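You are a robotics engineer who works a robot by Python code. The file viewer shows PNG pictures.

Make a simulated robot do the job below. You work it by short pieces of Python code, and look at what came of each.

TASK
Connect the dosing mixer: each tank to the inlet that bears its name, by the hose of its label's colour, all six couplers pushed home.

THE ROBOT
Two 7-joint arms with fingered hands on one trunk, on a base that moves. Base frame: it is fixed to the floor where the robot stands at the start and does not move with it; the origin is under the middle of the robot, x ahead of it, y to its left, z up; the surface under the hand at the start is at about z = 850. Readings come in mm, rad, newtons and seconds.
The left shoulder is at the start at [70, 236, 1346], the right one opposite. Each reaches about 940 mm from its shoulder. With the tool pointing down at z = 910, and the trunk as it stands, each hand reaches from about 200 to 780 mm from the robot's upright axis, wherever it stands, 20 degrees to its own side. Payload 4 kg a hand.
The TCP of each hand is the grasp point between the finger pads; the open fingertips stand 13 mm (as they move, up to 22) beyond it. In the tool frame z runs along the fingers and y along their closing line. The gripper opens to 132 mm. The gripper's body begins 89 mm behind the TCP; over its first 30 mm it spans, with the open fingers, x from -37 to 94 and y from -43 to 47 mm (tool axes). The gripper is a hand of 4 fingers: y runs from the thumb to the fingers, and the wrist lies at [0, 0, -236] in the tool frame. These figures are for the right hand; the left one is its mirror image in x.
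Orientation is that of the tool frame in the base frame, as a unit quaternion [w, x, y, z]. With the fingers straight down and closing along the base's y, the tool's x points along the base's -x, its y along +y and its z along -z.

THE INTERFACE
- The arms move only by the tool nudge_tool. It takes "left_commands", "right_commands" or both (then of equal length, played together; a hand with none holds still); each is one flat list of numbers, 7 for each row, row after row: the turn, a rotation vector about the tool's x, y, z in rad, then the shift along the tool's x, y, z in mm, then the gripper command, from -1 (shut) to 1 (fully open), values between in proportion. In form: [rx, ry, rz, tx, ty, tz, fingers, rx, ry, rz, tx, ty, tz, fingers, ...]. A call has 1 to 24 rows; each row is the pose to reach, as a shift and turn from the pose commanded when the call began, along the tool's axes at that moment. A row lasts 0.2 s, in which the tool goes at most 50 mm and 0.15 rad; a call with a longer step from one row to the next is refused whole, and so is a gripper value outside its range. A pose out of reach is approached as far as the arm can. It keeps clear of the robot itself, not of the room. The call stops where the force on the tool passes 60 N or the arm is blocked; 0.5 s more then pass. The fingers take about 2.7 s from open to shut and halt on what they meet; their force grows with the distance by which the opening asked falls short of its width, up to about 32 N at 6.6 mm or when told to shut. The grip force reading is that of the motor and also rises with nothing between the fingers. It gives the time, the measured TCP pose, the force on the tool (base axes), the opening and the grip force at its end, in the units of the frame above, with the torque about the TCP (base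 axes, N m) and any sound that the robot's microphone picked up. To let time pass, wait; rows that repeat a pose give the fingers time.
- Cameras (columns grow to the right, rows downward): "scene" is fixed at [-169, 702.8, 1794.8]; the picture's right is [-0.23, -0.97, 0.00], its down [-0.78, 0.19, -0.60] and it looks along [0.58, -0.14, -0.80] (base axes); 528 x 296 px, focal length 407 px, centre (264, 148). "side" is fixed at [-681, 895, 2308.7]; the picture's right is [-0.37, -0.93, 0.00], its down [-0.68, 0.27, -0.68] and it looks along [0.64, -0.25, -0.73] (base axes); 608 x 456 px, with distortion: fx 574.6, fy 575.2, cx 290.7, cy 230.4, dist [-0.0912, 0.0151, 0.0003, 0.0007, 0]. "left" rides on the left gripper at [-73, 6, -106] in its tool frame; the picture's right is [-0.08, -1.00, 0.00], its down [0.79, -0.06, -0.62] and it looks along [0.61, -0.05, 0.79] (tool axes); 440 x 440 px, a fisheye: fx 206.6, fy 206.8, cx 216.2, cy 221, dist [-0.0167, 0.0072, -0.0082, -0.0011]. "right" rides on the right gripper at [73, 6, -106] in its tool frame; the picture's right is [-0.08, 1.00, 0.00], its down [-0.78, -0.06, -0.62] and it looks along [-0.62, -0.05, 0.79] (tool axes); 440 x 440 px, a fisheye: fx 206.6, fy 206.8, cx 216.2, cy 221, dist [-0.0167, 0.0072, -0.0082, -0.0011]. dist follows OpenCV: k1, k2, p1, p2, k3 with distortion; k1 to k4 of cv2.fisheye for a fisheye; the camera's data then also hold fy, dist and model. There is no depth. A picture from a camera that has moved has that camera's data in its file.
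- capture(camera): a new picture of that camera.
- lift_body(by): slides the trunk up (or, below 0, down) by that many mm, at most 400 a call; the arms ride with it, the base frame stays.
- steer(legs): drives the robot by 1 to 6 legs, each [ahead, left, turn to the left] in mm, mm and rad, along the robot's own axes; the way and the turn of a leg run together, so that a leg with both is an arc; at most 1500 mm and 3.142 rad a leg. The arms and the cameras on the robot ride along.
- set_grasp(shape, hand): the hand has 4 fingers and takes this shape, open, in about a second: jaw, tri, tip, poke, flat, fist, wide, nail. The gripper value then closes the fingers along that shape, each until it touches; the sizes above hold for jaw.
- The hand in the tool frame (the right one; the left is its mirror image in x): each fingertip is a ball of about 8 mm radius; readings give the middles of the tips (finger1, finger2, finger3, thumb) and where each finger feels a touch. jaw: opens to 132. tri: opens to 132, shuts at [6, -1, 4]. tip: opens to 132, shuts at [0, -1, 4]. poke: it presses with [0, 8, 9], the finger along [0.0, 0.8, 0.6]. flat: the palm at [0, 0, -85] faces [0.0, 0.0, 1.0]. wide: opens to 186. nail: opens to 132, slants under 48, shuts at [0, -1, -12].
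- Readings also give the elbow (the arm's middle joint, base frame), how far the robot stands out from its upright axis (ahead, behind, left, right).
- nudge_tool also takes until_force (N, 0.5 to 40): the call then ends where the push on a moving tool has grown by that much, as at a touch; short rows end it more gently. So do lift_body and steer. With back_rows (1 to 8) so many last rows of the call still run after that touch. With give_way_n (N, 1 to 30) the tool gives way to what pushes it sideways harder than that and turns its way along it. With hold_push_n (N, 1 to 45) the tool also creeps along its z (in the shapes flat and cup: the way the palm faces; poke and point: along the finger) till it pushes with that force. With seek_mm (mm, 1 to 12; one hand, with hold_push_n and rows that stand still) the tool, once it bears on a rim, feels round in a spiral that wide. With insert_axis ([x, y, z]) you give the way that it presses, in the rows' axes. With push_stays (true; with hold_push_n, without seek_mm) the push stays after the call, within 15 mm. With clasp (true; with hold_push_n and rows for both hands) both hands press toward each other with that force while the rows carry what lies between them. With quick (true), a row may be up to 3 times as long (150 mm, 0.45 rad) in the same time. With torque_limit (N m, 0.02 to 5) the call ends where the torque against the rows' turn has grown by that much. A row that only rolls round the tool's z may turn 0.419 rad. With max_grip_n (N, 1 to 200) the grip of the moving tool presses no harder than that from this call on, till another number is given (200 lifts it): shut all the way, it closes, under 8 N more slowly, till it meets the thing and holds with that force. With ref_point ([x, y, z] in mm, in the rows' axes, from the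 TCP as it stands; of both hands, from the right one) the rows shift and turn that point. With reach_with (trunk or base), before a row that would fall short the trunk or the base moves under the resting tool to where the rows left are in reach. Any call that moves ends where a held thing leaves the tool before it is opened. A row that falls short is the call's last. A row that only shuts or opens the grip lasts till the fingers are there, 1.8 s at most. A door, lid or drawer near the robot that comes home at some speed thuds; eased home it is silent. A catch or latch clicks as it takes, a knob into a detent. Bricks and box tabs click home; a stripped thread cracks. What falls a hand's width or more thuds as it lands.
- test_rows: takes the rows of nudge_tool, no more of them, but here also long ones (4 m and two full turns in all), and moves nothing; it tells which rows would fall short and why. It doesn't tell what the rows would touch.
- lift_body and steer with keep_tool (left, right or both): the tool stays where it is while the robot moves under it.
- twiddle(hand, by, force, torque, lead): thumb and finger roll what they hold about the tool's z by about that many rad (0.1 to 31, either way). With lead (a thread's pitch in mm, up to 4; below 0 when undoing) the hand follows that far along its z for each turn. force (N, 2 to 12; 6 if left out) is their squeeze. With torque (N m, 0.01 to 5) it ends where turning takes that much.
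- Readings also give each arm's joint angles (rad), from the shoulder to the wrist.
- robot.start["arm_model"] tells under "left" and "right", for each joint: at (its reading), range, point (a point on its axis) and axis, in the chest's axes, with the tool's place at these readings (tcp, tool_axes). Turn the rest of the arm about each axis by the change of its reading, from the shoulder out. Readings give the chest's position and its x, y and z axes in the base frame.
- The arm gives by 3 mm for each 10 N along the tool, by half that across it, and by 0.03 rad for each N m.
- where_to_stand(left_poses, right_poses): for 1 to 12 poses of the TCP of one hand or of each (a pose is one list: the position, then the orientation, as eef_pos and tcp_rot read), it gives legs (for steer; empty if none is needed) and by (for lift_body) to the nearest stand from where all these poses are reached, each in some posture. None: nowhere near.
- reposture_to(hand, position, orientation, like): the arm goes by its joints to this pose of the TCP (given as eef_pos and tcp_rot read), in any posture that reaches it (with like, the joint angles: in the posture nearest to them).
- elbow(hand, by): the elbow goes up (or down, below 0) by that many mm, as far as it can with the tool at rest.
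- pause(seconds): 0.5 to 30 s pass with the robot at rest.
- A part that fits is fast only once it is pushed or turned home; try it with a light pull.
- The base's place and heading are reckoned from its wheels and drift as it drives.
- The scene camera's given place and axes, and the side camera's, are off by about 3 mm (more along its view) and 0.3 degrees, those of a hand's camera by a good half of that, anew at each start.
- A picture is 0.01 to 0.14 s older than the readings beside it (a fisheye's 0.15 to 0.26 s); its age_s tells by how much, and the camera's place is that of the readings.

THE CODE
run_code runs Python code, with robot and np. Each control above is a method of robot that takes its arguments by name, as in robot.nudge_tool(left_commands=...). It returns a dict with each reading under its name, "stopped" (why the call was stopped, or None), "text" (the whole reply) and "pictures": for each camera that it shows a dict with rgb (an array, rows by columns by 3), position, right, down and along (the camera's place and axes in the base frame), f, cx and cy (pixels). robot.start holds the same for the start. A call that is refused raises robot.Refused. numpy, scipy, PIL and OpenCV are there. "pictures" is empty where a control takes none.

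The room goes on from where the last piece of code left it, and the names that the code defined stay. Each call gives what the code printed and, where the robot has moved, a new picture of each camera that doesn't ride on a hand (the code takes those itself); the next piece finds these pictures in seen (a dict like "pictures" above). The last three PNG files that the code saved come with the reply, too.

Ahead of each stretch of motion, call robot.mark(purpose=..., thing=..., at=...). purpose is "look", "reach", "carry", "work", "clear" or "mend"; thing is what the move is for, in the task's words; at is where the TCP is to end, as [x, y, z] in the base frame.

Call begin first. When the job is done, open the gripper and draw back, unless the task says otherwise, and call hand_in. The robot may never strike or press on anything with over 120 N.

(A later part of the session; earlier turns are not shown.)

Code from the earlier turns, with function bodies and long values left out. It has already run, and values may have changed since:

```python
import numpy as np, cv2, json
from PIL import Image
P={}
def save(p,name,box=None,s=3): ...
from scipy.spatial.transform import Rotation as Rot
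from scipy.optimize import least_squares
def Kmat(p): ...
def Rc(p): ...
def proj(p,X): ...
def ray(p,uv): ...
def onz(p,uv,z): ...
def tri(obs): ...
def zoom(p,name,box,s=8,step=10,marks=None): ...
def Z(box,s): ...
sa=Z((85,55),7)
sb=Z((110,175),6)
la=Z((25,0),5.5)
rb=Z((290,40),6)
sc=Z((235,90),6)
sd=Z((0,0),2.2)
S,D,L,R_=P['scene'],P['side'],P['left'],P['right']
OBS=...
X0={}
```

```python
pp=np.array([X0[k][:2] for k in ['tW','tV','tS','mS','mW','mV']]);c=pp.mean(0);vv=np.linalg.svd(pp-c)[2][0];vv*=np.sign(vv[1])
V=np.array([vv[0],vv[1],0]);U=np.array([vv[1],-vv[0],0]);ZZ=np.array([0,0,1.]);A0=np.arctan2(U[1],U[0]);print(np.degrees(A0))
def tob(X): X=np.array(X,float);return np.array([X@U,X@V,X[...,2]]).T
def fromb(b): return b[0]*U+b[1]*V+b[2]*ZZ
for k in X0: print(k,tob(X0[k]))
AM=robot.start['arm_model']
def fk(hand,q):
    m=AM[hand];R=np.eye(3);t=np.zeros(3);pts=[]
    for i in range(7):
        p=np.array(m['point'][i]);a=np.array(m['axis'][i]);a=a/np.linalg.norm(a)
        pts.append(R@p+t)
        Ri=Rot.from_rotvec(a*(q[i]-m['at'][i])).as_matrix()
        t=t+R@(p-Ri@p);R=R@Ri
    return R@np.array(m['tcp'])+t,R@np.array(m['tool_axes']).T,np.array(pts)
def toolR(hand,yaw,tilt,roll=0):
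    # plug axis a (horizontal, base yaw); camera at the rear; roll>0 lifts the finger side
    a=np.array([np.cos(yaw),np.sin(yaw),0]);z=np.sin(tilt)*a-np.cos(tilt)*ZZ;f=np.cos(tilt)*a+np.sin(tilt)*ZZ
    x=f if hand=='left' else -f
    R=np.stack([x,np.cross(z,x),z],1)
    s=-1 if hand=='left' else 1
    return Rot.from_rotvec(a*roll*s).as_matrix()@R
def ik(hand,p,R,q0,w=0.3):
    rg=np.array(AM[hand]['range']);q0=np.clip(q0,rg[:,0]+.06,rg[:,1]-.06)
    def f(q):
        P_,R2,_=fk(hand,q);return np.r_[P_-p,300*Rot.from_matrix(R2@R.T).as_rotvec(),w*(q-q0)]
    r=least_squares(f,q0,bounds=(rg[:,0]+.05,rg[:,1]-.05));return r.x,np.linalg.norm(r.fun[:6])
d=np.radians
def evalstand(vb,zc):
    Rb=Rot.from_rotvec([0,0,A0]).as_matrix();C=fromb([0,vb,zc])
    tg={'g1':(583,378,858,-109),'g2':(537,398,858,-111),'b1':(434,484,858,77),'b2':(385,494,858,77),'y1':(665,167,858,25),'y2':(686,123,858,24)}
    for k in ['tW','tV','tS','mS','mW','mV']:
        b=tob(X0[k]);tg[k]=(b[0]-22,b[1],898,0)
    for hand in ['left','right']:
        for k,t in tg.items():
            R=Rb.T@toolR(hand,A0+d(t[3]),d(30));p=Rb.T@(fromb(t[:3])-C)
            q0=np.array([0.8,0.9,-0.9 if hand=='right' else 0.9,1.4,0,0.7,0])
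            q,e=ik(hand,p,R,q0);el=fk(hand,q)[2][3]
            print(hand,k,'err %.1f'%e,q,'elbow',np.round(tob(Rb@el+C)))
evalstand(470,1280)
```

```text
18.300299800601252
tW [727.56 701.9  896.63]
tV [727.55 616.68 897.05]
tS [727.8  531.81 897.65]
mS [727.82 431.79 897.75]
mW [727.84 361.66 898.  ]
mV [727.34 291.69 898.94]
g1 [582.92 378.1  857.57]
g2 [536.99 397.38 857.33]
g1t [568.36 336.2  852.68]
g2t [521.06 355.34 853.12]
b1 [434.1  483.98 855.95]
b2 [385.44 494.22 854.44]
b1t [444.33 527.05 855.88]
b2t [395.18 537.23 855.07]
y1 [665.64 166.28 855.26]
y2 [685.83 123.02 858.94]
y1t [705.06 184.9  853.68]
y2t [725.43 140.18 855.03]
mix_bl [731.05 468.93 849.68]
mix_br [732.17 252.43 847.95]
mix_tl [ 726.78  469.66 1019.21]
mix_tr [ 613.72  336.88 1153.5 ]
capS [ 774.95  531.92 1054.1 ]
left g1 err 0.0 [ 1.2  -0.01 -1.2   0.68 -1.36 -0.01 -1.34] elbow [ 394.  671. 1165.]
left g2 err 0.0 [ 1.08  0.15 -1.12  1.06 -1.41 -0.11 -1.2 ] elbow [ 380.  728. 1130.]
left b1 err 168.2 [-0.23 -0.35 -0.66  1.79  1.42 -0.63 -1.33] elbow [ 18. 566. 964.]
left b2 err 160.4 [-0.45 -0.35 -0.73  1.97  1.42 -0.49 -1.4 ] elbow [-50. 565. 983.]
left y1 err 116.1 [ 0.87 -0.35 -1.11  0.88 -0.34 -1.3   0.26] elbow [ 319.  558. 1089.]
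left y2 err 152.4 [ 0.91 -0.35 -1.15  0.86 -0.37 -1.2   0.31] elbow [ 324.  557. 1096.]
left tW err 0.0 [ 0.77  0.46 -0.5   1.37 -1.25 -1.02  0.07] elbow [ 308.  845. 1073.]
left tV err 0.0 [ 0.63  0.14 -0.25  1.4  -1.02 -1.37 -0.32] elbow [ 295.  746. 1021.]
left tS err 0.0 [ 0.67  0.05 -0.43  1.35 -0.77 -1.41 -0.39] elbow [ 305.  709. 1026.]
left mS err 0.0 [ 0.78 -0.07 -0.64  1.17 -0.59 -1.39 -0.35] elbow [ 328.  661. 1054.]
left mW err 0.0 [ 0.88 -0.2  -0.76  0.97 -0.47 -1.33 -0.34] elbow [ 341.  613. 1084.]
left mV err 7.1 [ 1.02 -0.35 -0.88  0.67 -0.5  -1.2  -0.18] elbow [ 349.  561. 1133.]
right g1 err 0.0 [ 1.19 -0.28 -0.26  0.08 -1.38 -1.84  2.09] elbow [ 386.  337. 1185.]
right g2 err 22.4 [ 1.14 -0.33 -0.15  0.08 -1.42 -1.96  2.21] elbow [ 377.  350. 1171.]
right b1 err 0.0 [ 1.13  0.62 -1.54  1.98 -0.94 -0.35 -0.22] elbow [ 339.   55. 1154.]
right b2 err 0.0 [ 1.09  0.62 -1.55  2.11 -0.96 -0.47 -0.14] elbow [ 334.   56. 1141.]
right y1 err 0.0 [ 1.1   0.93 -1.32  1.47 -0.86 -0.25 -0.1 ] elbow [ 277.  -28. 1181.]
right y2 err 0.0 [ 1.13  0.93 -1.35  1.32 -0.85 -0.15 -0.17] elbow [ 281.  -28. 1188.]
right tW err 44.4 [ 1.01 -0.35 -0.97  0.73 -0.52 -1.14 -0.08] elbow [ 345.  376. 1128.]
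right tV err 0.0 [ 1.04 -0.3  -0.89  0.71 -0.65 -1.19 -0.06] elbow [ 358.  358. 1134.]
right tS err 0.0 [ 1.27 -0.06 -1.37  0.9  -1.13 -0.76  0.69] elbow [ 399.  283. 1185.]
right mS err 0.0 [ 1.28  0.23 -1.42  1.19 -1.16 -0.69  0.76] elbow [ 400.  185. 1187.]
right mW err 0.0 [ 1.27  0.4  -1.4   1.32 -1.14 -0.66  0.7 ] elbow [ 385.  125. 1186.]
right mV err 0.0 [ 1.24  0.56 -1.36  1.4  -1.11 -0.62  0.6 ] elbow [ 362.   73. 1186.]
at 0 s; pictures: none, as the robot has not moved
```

```python
def q2R(q): return Rot.from_quat([q[1],q[2],q[3],q[0]]).as_matrix()
def R2q(R):
    q=Rot.from_matrix(R).as_quat();return [float(q[3]),float(q[0]),float(q[1]),float(q[2])]
last=robot.start
def pose(hand,r=None):
    r=r or last;return np.array(r[hand+'_eef_pos'],float),q2R(r[hand+'_tcp_rot'])
def rel(p0,R0,p,R,g): return list(Rot.from_matrix(R0.T@R).as_rotvec())+list(R0.T@(p-p0))+[g]
def emu(vb,dz,hand,seq):
    Rb=Rot.from_rotvec([0,0,A0]).as_matrix();C=fromb([0,vb,dz]);p0,R0=pose(hand);rows=[]
    for t in seq:
        R=Rb.T@toolR(hand,A0+d(t[3]),d(t[4]));p=Rb.T@(fromb(t[:3])-C);rows+=rel(p0,R0,p,R,1)
    r=robot.test_rows(**{hand+'_commands':[float(x) for x in rows]});print(r['text'])
emu(470,-50,'left',[(500,480,1100,-140,15),(583,378,858,-109,30),(640,450,920,-50,30),(705,532,898,0,30),(705,702,898,0,30),(705,432,898,0,30)])
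emu(470,-50,'right',[(500,200,1100,10,15),(665,167,858,25,30),(705,292,898,0,30),(705,617,898,0,30),(434,484,858,77,30),(705,362,898,0,30)])
```

```text
left hand would fall short: row 1, 2, 3, 4, 5, 6 (row 1: joint 2, 5 at its end (1 is at the shoulder); short by 128.0 mm and 0.209 rad; another posture of the arm reaches the last pose; with reach_with the robot looks for a place from which the rows are in reach)
left fingertips at the last pose, as now bent (base frame): [[687.0, -112.0, 933.0], [707.0, -112.0, 944.0], [727.0, -112.0, 956.0], [706.0, 38.0, 946.0]]
every row is in reach
right fingertips at the last pose, as now bent (base frame): [[687.0, -34.0, 934.0], [707.0, -34.0, 945.0], [727.0, -34.0, 957.0], [707.0, -183.0, 946.0]]
at 0 s; pictures: scene, side
```

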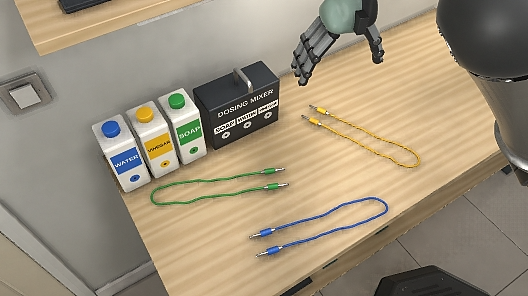

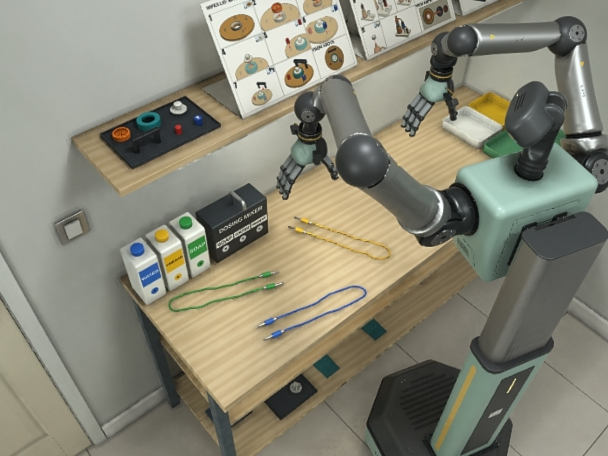

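```python
def emu2(vb,dz,hand,seq,ub=0,head=None):
    Rb=Rot.from_rotvec([0,0,A0 if head is None else head]).as_matrix();C=fromb([ub,vb,dz]);p0,R0=pose(hand);rows=[]
    for t in seq:
        R=Rb.T@toolR(hand,A0+d(t[3]),d(t[4]));p=Rb.T@(fromb(t[:3])-C);rows+=rel(p0,R0,p,R,1)
    r=robot.test_rows(**{hand+'_commands':[float(x) for x in rows]});print(vb,dz,r['text'].split('\n')[0])
for vb in (500,560,620):
  for dz in (0,-80,-160):
    emu2(vb,dz,'right',[(520,400,1100,-50,15),(583,378,930,-109,30),(583,378,858,-109,30),(640,450,920,-50,30),(705,532,898,0,30),(537,398,930,-111,30),(537,398,858,-111,30),(705,432,898,0,30)])
    emu2(vb,dz,'right',[(500,200,1100,10,15),(686,123,858,25,30),(705,292,898,0,30),(705,617,898,0,30),(385,494,858,77,30),(705,702,898,0,30)])
```

```text
500 0 right hand would fall short: row 3, 4 (row 3: joint 3, 5 at its end (1 is at the shoulder); short by 59.0 mm and 0.0 rad; another posture of the arm reaches the last pose; with reach_with the robot looks for a place from which the rows are in reach)
500 0 right hand would fall short: row 6 (row 6: the arm would meet the robot's body; short by 40.0 mm and 0.14 rad; no clear posture reaches the last pose from here; it does with the base 71.0 mm ahead and 71.0 to the left; it does with the tool turned by [0.314, -0.367, 0.192] rad about the base axes; with reach_with the robot looks for a place from which the rows are in reach)
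500 -80 right hand would fall short: row 6, 7 (row 6: joint 5, 7 at its end (1 is at the shoulder); short by 4.0 mm and 0.035 rad; another posture of the arm reaches the last pose; with reach_with the robot looks for a place from which the rows are in reach)
500 -80 right hand would fall short: row 6 (row 6: the arm would meet the robot's body; short by 23.0 mm and 0.087 rad; no clear posture reaches the last pose from here; it does with the base 100.0 mm ahead and 0.0 to the left; it does with the tool turned by [0.157, -0.192, 0.087] rad about the base axes; with reach_with the robot looks for a place from which the rows are in reach)
500 -160 right hand would fall short: row 2, 7 (row 2: joint 3, 5 at its end (1 is at the shoulder); short by 5.0 mm and 0.035 rad; another posture of the arm reaches the last pose; with reach_with the robot looks for a place from which the rows are in reach)
500 -160 right hand would fall short: row 6 (row 6: joint 2 at its end (1 is at the shoulder); short by 26.0 mm and 0.087 rad; no clear posture reaches the last pose from here; it does with the base 100.0 mm ahead and 0.0 to the left; it does with the tool turned by [0.227, 0.0, 0.14] rad about the base axes; with reach_with the robot looks for a place from which the rows are in reach)
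560 0 every row is in reach
560 0 right hand would fall short: row 6 (row 6: the arm would meet the robot's body; short by 4.0 mm and 0.017 rad; another posture of the arm reaches the last pose; with reach_with the robot looks for a place from which the rows are in reach)
560 -80 right hand would fall short: row 6, 7 (row 6: joint 5, 7 at its end (1 is at the shoulder); short by 4.0 mm and 0.035 rad; another posture of the arm reaches the last pose; with reach_with the robot looks for a place from which the rows are in reach)
560 -80 every row is in reach
560 -160 right hand would fall short: row 7 (row 7: joint 5, 7 at its end (1 is at the shoulder); short by 49.0 mm and 0.0 rad; another posture of the arm reaches the last pose; with reach_with the robot looks for a place from which the rows are in reach)
560 -160 every row is in reach
620 0 every row is in reach
620 0 every row is in reach
620 -80 every row is in reach
620 -80 every row is in reach
620 -160 every row is in reach
620 -160 every row is in reach
at 0 s; pictures: scene, side
```

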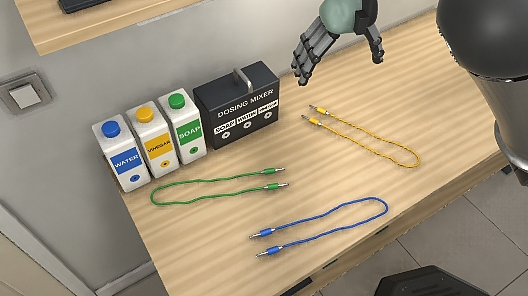

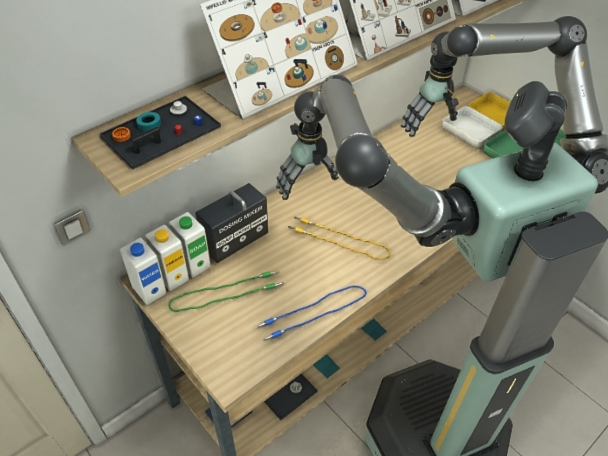

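```python
print('basket',[tob(onz(L,np.array(uv,float),z)) for uv in [(50,185),(35,210),(30,150)] for z in (0,250)])
dd=ray(D,sd(1175,182)); 
for z in (1600,1650,1700,1750): print('head',onz(D,sd(1175,182),z))
print('base corners',[tob(onz(R_,np.array(uv,float),z)) for uv in [(187,75),(205,74),(244,64),(253,44),(160,59)] for z in (100,)])
print('rear leg foot',tob(onz(D,sd(385,893),0)))
print('front leg top',[tob(onz(D,sd(490,905),z)) for z in (800,750,700)])
print('wall foot',tob(onz(D,sd(235,960),0)))
zoom(D,'a.png',(120,250,520,456),3.5,20)
```

```text
basket [array([ 293.13, 2010.94,    0.  ]), array([ 337.43, 1703.32,  250.  ]), array([ 126.44, 2521.63,    0.  ]), array([ 200.52, 2122.77,  250.  ]), array([ 719.5 , 2049.25,    0.  ]), array([ 687.63, 1734.78,  250.  ])]
head [ 164.58  -40.52 1600.  ]
head [ 104.93   25.49 1650.  ]
head [  45.27   91.49 1700.  ]
head [ -14.39  157.49 1750.  ]
base corners [array([ 200.32, -201.99,  100.  ]), array([ 241.44, -100.42,  100.  ]), array([265.38, 144.02, 100.  ]), array([152.34, 248.72, 100.  ]), array([  18.21, -304.71,  100.  ])]
rear leg foot [822.72 724.58   0.  ]
front leg top [array([311.59, 747.04, 800.  ]), array([334.03, 736.55, 750.  ]), array([356.47, 726.06, 700.  ])]
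wall foot [ 887.   1023.65    0.  ]
at 0 s; pictures: a.png
```

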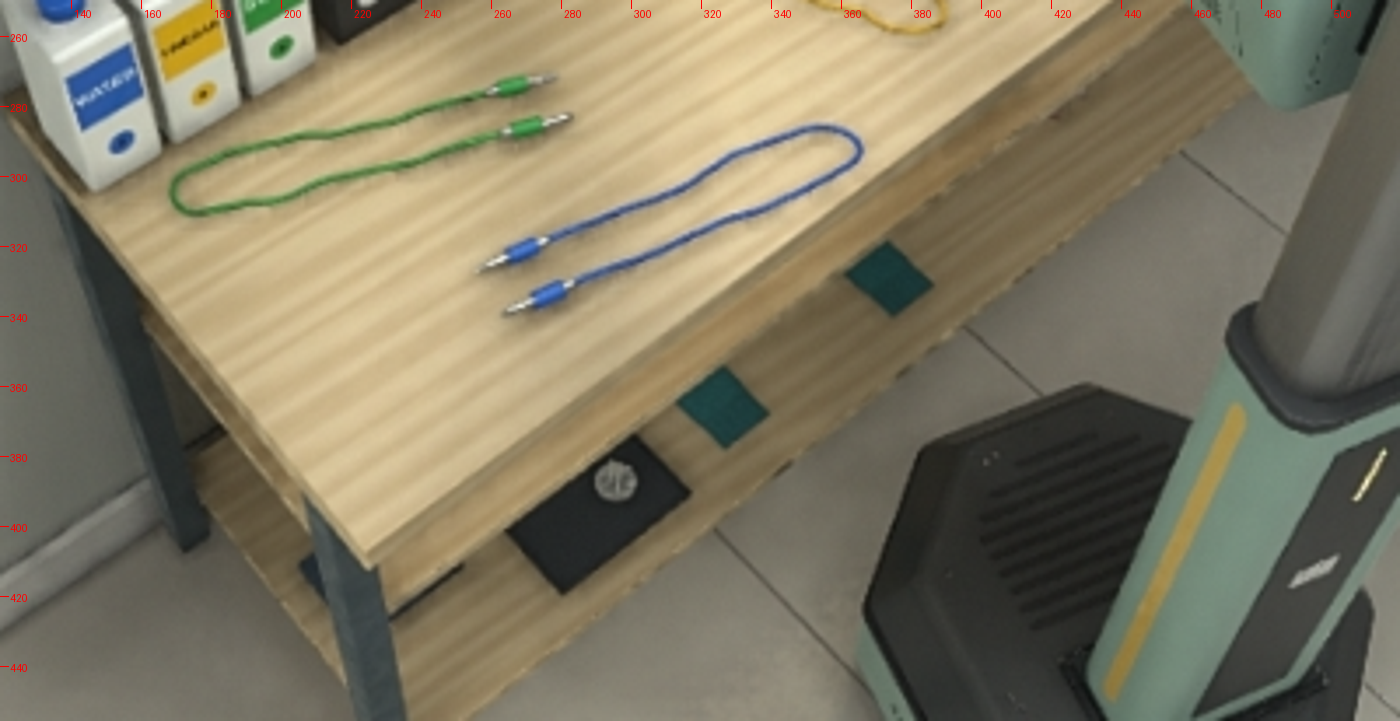

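```python
robot.mark(purpose="reach",thing="green hose's coupler",at=[float(x) for x in fromb([405,655,1220])])
r=robot.lift_body(by=-120);print(r['stopped'])
r=robot.steer(legs=[[-28,150,0.321],[0,472,0]]);print(r['stopped'])
r=robot.set_grasp(shape='tip',hand='right');print(r['text']);last=r
def cap(c): return robot.capture(camera=c)['pictures'][c]
W1=cap('right');save(W1,'a.png',None,2.5)
```

```text
None
None
time_s: 7.5
left_eef_pos: [-10.5, 1116.0, 1173.9]
left_tcp_rot: [0.0, -0.159, 0.987, -0.002]
left_contact_force: [0.1, 0.3, 0.0]
left_wrist_torque: [0.02, 0.02, 0.01]
left_gripper_width: 132.0
left_grasp_force: 0.1
left_shape: jaw
left_fingertips: [[-22.8, 74.2, 4.4], [0.3, 73.9, 4.7], [22.6, 73.6, 4.7], [-0.5, -75.9, 4.1]]
left_joint angles: [0.213, 2.435, 0.01, 2.091, -1.292, 0.853, -2.588]
left_elbow: [-304.7, 1041.5, 1489.8]
right_eef_pos: [174.4, 753.1, 1221.3]
right_tcp_rot: [-0.001, -0.16, 0.987, 0.0]
right_contact_force: [0.8, 0.3, -0.4]
right_wrist_torque: [0.03, -0.02, 0.03]
right_gripper_width: 132.3
right_grasp_force: 0.1
right_shape: tip
right_fingertips: [[22.8, 100.1, -10.7], [-0.3, 73.3, 5.0], [-22.7, 100.0, -10.2], [-0.1, -76.1, 4.5]]
right_joint angles: [2.491, 0.096, -1.728, 1.63, -1.464, 0.909, 1.51]
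right_elbow: [141.4, 451.5, 1500.7]
trunk travel left (down, up): [-705.0, 235.0]
robot x, y, heading: [-204.5, 587.8, 0.323]
stands out: [456.0, 288.0, 544.0, 305.0]
chest position: [-202.4, 593.4, 1225.6]
chest axes: [[0.9494, 0.3141, -0.0023], [-0.3141, 0.9494, -0.0015], [0.0017, 0.0021, 1.0]]
at 8 s; pictures: scene, side, a.png
```

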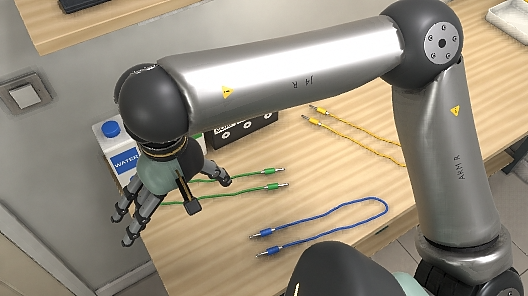

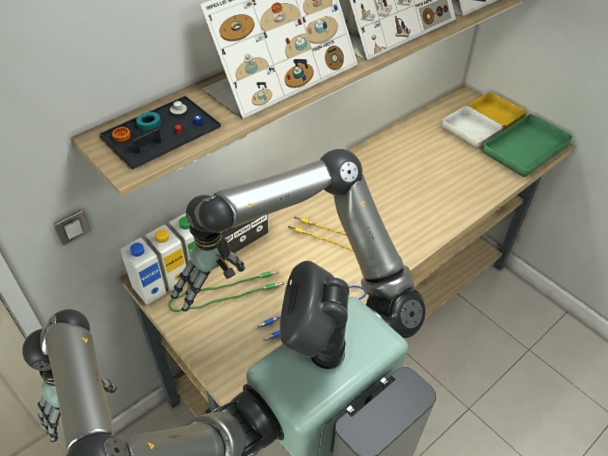

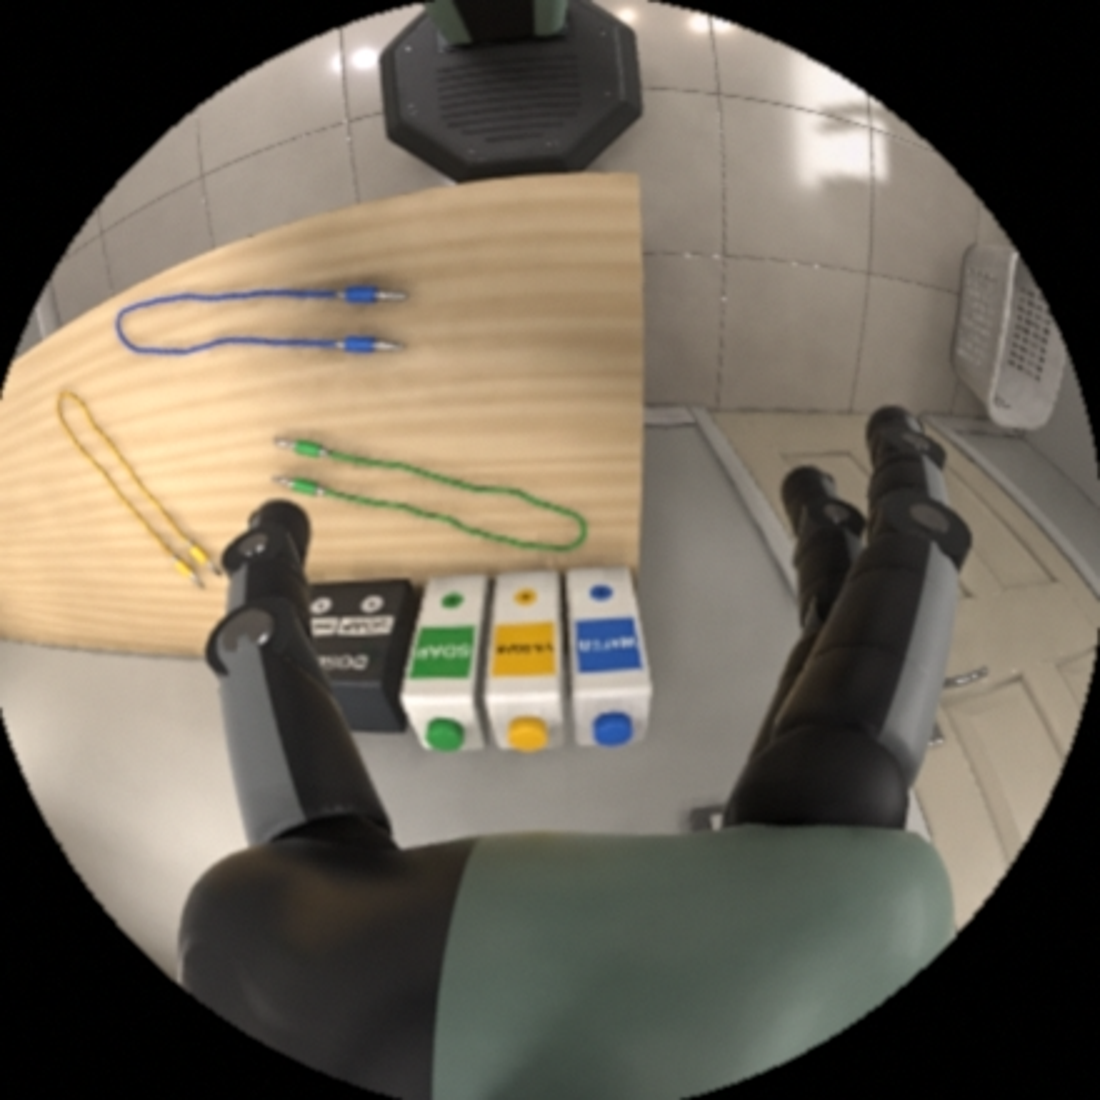

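```python
zoom(W1,'a.png',(95,100,270,300),5.5)
for k in ['tW','tV','tS','mS','mW','g1','g2','b1','b2','y1','y2']: print(k,proj(W1,X0[k])[0])
```

```text
tW [239.82 237.71]
tV [209.81 239.53]
tS [180.63 241.15]
mS [148.65 242.43]
mW [128.34 243.11]
g1 [121.93 195.82]
g2 [123.09 180.72]
b1 [143.67 138.98]
b2 [144.03 119.  ]
y1 [ 79.81 222.41]
y2 [ 73.41 228.12]
at 8 s; pictures: a.png
```

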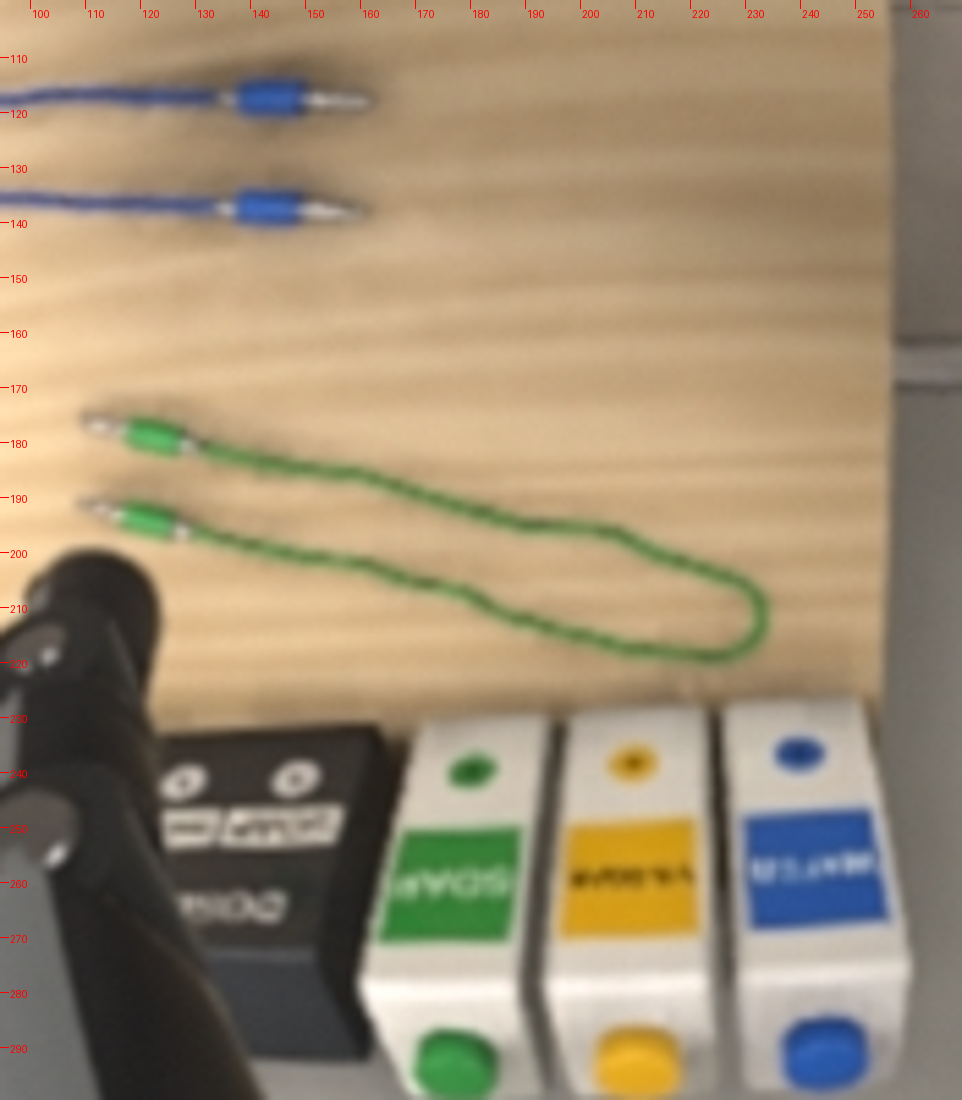

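```python
from scipy.spatial.transform import Slerp
from scipy.interpolate import PchipInterpolator
H='right'
def gval(w): return float(np.clip(w/66.-1,-1,1))
def PR(s):
    # s = (u,v,z of the pinch point, yaw, tilt, roll in deg; bench frame)
    R=toolR(H,A0+d(s[3]),d(s[4]),d(s[5]));return fromb(s[:3])-R@np.array([0,-1,4.5]),R
def state(r=None):
    p,R=pose(H,r);G=tob(p+R@np.array([0,-1,4.5]))
    def f(a): return Rot.from_matrix(toolR(H,A0+d(a[0]),d(a[1]),d(a[2]))@R.T).as_rotvec()
    y0=np.degrees(np.arctan2(-R[1,0],-R[0,0])-A0)
    return np.r_[G,least_squares(f,[y0,20,0]).x]
def mkrows(wps,g,vmax=40,wmax=0.125,n=None,ease=True,g0=None):
    s0=state();W=np.array([s0]+[list(w) for w in wps],float)
    seg=np.maximum(np.linalg.norm(np.diff(W[:,:3],axis=0),axis=1)/vmax,d(np.linalg.norm(np.diff(W[:,3:],axis=0),axis=1))/wmax)+1e-6
    t=np.r_[0,np.cumsum(seg)];F=PchipInterpolator(t,W) if len(W)>2 else (lambda x:W[0]+(W[1]-W[0])*x/t[-1])
    p0,R0=pose(H);N=n or max(1,int(np.ceil(t[-1]*(1.2 if ease else 1))))
    while True:
        x=np.arange(1,N+1)/N
        if ease and N>2: x=0.65*x+0.35*(3*x**2-2*x**3)
        ps=[PR(F(xx*t[-1])) for xx in x];pp_=[(p0,R0)]+ps
        ok=all(np.linalg.norm(b[0]-a[0])<48.5 and Rot.from_matrix(a[1].T@b[1]).magnitude()<0.146 for a,b in zip(pp_,pp_[1:]))
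        if ok: break
        N+=1
    gs=[g]*N if g0 is None else [g0+(g-g0)*min(1,(i+1)/(0.8*N)) for i in range(N)]
    assert N<=24,N
    return [float(v) for (p,R),gg in zip(ps,gs) for v in rel(p0,R0,p,R,gg)]
def show(r):
    print('t',r['time_s'],'stop',r['stopped'],'state',state(r),'F',tob(r['right_contact_force']),'T',r['right_wrist_torque'],'w',r['right_gripper_width'],'gf',r['right_grasp_force'])
    for ln in r['text'].split('\n'):
        if not ln.startswith(('left_','right_eef','right_tcp','right_contact','right_wrist','right_gripper','right_grasp','right_shape','time_s','trunk','robot x','stands','chest')): print('   ',ln)
def nudge(rows,**kw):
    global last
    r=robot.nudge_tool(right_commands=rows,**kw);last=r;show(r);return r
def test(rows): print(robot.test_rows(right_commands=rows)['text'])
def mark(purpose,thing,s): robot.mark(purpose=purpose,thing=thing,at=[float(x) for x in PR(s)[0]])
print(state())
hov=(584,382,905,-109,30,2)
rows=mkrows([(520,470,1030,-65,18,1),hov],gval(36),g0=1)
print(len(rows)//7);test(rows)
```

```text
[ 402.04  659.25 1216.8     0.12   -0.11    0.02]
19
every row is in reach
right fingertips at the last pose, as now bent (base frame): [[534.0, 569.0, 911.0], [508.0, 542.0, 908.0], [533.0, 529.0, 934.0], [358.0, 544.0, 904.0]]
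at 8 s; pictures: scene, side
```

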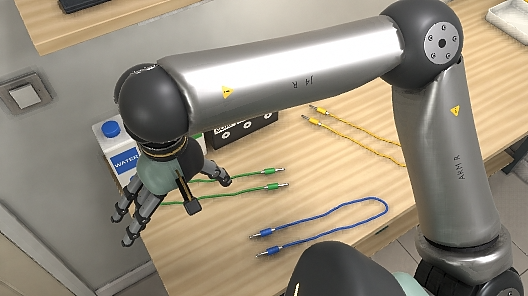

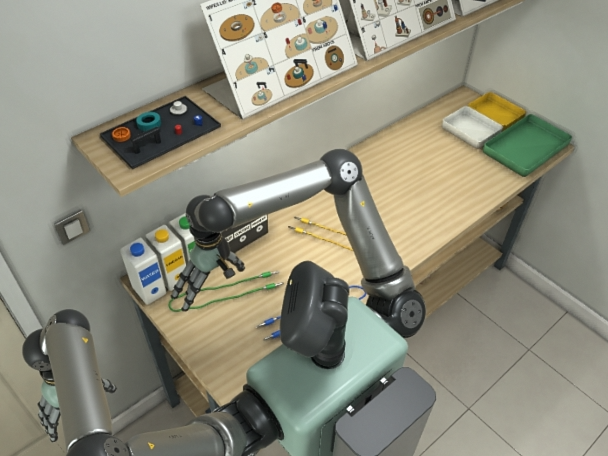

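```python
mark("reach","green hose's first coupler",hov)
nudge(rows)
W2=cap('right');save(W2,'a.png',None,2.5)
```

```text
t 12.4 stop None state [ 581.35  379.5   907.08 -109.39   30.24    1.89] F [ 0.28  0.54 -0.6 ] T [-0.01, -0.02, 0.02] w 36.7 gf 0.0
    right_fingertips: [[22.6, 100.9, -11.2], [-0.1, 25.7, 4.3], [-22.2, 100.3, -10.4], [0.2, -26.8, 4.1]]
    right_joint angles: [1.881, 0.033, -2.464, 1.185, -1.417, 0.482, 2.847]
    right_elbow: [253.0, 502.7, 1307.9]
    right joints allow a turn about the tool's z of: [0.175, -5.76]
at 12 s; pictures: scene, side, a.png
```

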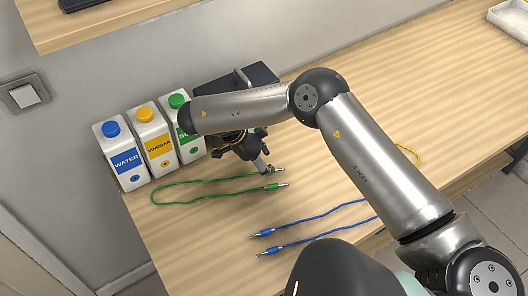

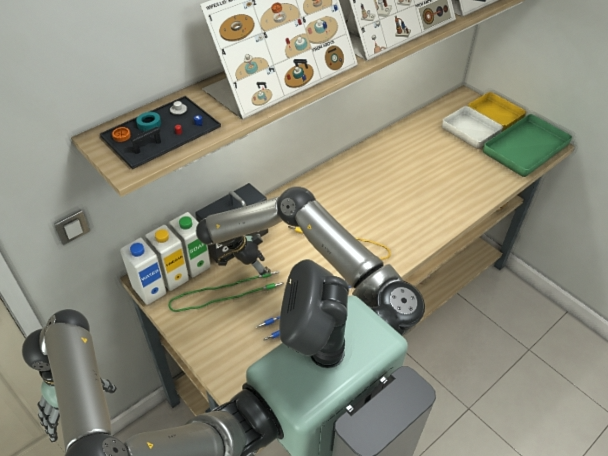

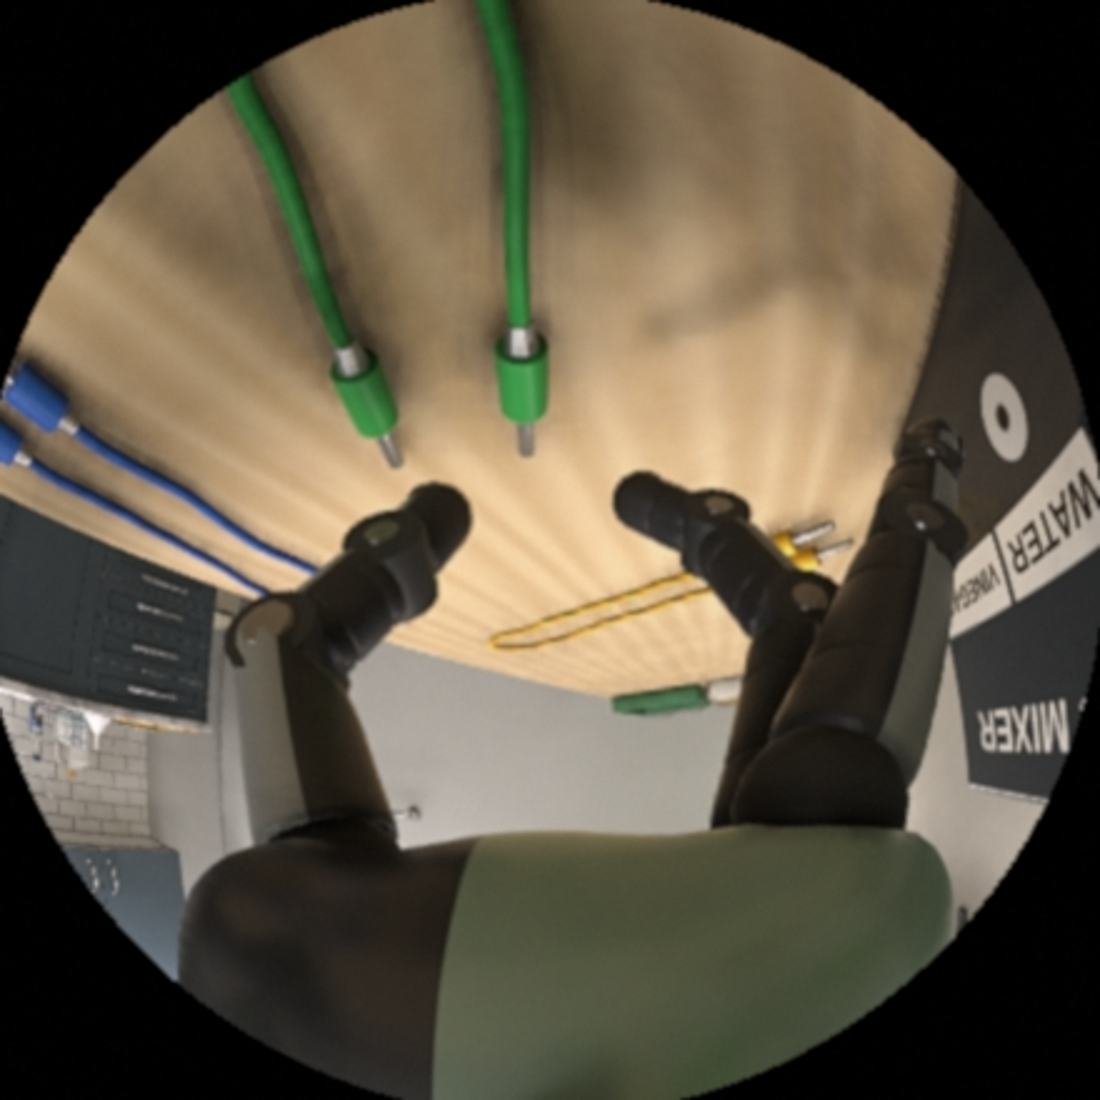

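```python
from PIL import ImageDraw
def rect(p,O,ex,ey,wx,wy,s=8,step=10,name=None,marks=()):
    # plane through O (bench), picture right=ex, up=ey (bench vectors)
    O=np.array(O,float);ex=np.array(ex,float);ey=np.array(ey,float)
    xs=(np.arange(int(2*wx*s))+.5)/s-wx;ys=wy-(np.arange(int(2*wy*s))+.5)/s
    gx,gy=np.meshgrid(xs,ys);B=O+gx[...,None]*ex+gy[...,None]*ey
    Xw=B.reshape(-1,3)@np.array([U,V,ZZ]);uv=proj(p,Xw).reshape(gx.shape+(2,)).astype(np.float32)
    im=Image.fromarray(cv2.remap(p['rgb'].astype(np.uint8),uv[...,0],uv[...,1],cv2.INTER_CUBIC));dr=ImageDraw.Draw(im)
    for a in range(-int(wx//step)*step,int(wx)+1,step):
        x=(a+wx)*s;dr.line([(x,0),(x,10)],fill=(255,0,0));dr.text((x+2,10),str(a),fill=(255,0,0))
        for b in range(-int(wy//step)*step,int(wy)+1,step):
            y=(wy-b)*s;dr.ellipse([x-1,y-1,x+1,y+1],fill=(255,0,0))
    for b in range(-int(wy//step)*step,int(wy)+1,step):
        y=(wy-b)*s;dr.line([(0,y),(10,y)],fill=(255,0,0));dr.text((12,y-5),str(b),fill=(255,0,0))
    for (a,b) in marks:
        x=(a+wx)*s;y=(wy-b)*s;dr.line([(x-8,y),(x+8,y)],fill=(255,0,255));dr.line([(x,y-8),(x,y+8)],fill=(255,0,255))
    if name: im.save(name)
    return im
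def top(p,u,v,z,yaw,wx=70,wy=60,s=8,name='a.png'):
    a=np.array([np.cos(d(yaw)),np.sin(d(yaw)),0]);r_=np.array([a[1],-a[0],0]);return rect(p,(u,v,z),r_,a,wx,wy,s,name=name)
top(W2,583,378,858,-109)
zoom(W2,'b.png',(120,115,240,200),11,5)
print(tob(W2['position']))
```

```text
[625.08 490.33 964.3 ]
at 12 s; pictures: a.png, b.png
```

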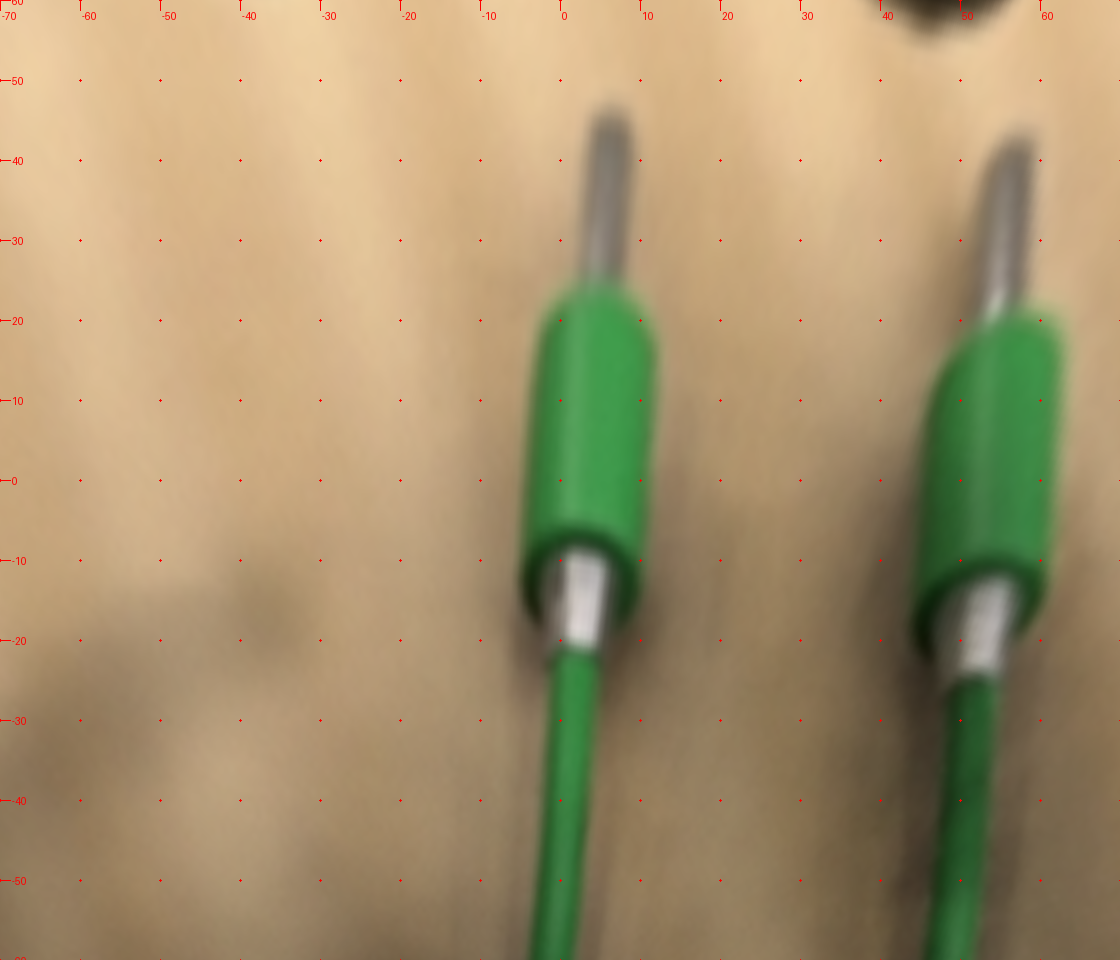

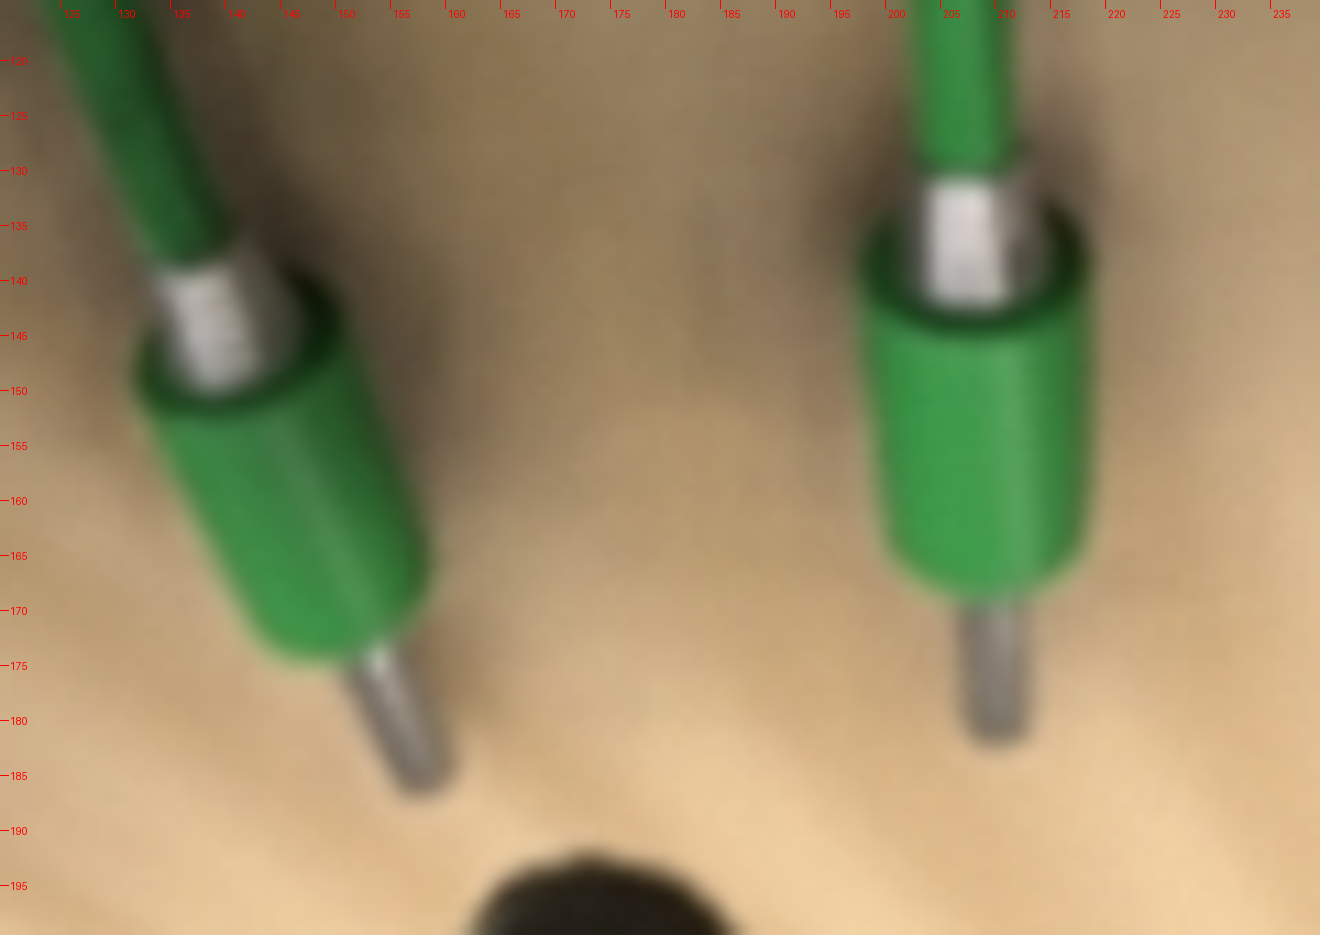

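```python
p0,R0=pose(H)
def intool(p,uv,x):
    o=R0.T@(p['position']-p0);dd=R0.T@ray(p,np.array(uv,float));return o+dd*(x-o[0])/dd[0]
print('cam',R0.T@(W2['position']-p0))
for nm,uv,x in [('thumb hub',(151,212),10),('thumb hub2',(102,251),11),('finger hub',(286.5,200),10),('finger hub2',(323,238),11),('thumbtip',(174.5,206.5),0),('ftip',(256.5,200),0)]: print(nm,intool(W2,uv,x))
wa=Z((95,100),5.5)
for k,a,b in [('g1',wa(148,521),(208.8,151.5)),('g2',wa(153,437),(145,156.5)),('mW',wa(183,781),(400.7,165.9))]:
    X,e=tri([(W1,a),(W2,np.array(b))]);print(k,tob(X),e)
def offs(u,v,yaw,right,fwd):
    a=np.array([np.cos(d(yaw)),np.sin(d(yaw))]);return np.array([u,v])+a*fwd+np.array([a[1],-a[0]])*right
c=offs(583,378,-109,3.4,2);gp=offs(c[0],c[1],-112.5,0,-7);print(c,gp)
pre=(gp[0],gp[1],871,-112.5,33,2)
rows=mkrows([pre],gval(26),vmax=15);print(len(rows)//7);test(rows+mkrows([(gp[0],gp[1],855,-112.5,33,2)],gval(26))[-7:])
```

```text
cam [  74.13    5.34 -104.73]
thumb hub [ 10.   -37.36 -10.44]
thumb hub2 [ 11.   -56.31 -42.45]
finger hub [10.   41.58 -6.95]
finger hub2 [ 11.    50.29 -41.63]
thumbtip [  0.   -28.21   8.67]
ftip [ 0.   26.72 10.08]
g1 [578.7  376.57 856.66] [array([-0.3,  0.2]), array([-0.1, -0.1])]
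g2 [531.76 397.   855.78] [array([ 0.3, -0.2]), array([0.1, 0.1])]
mW [721.91 363.54 899.63] [array([0.3, 0.6]), array([-0.2,  0. ])]
[579.13 377.22] [581.81 383.68]
3
every row is in reach
right fingertips at the last pose, as now bent (base frame): [[536.0, 567.0, 857.0], [459.0, 545.0, 854.0], [532.0, 529.0, 882.0], [405.0, 550.0, 854.0]]
at 12 s; pictures: scene, side
```

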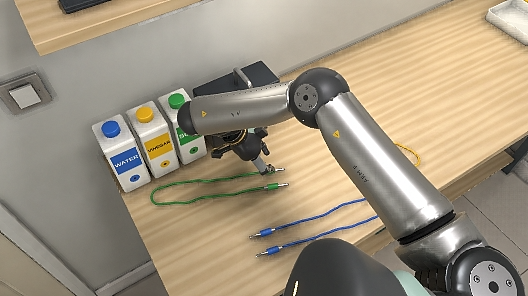

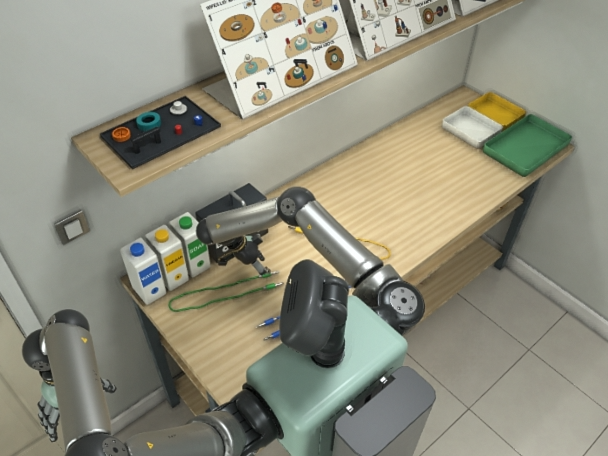

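```python
mark("reach","green hose's first coupler",(gp[0],gp[1],858,-112.5,33,2))
nudge(rows)
W3=cap('right')
def toolpts(p,pts,r=None):
    p0,R0=pose(H,r);return proj(p,p0+np.array(pts,float)@R0.T)
tp=toolpts(W3,last['right_fingertips']);print(tp)
top(W3,c[0],c[1],857,-112.5,50,60)
zoom(W3,'b.png',(150,130,290,240),9,5,marks=tp)
```

```text
t 13.5 stop None state [ 582.37  384.17  869.79 -111.89   33.08    2.17] F [ 0.31  0.63 -0.8 ] T [0.02, 0.02, -0.02] w 23.2 gf 0.1
    right_fingertips: [[22.9, 98.1, -7.8], [0.0, 14.8, 3.2], [-22.9, 98.3, -8.0], [0.0, -19.8, 1.3]]
    right_joint angles: [1.759, -0.052, -2.517, 1.018, -1.442, 0.506, 2.84]
    right_elbow: [253.8, 533.4, 1268.7]
    right joints allow a turn about the tool's z of: [0.175, -5.76]
[[366.96 180.57]
 [238.93 206.22]
 [348.76 234.87]
 [184.82 211.43]]
at 13 s; pictures: scene, side, a.png, b.png
```

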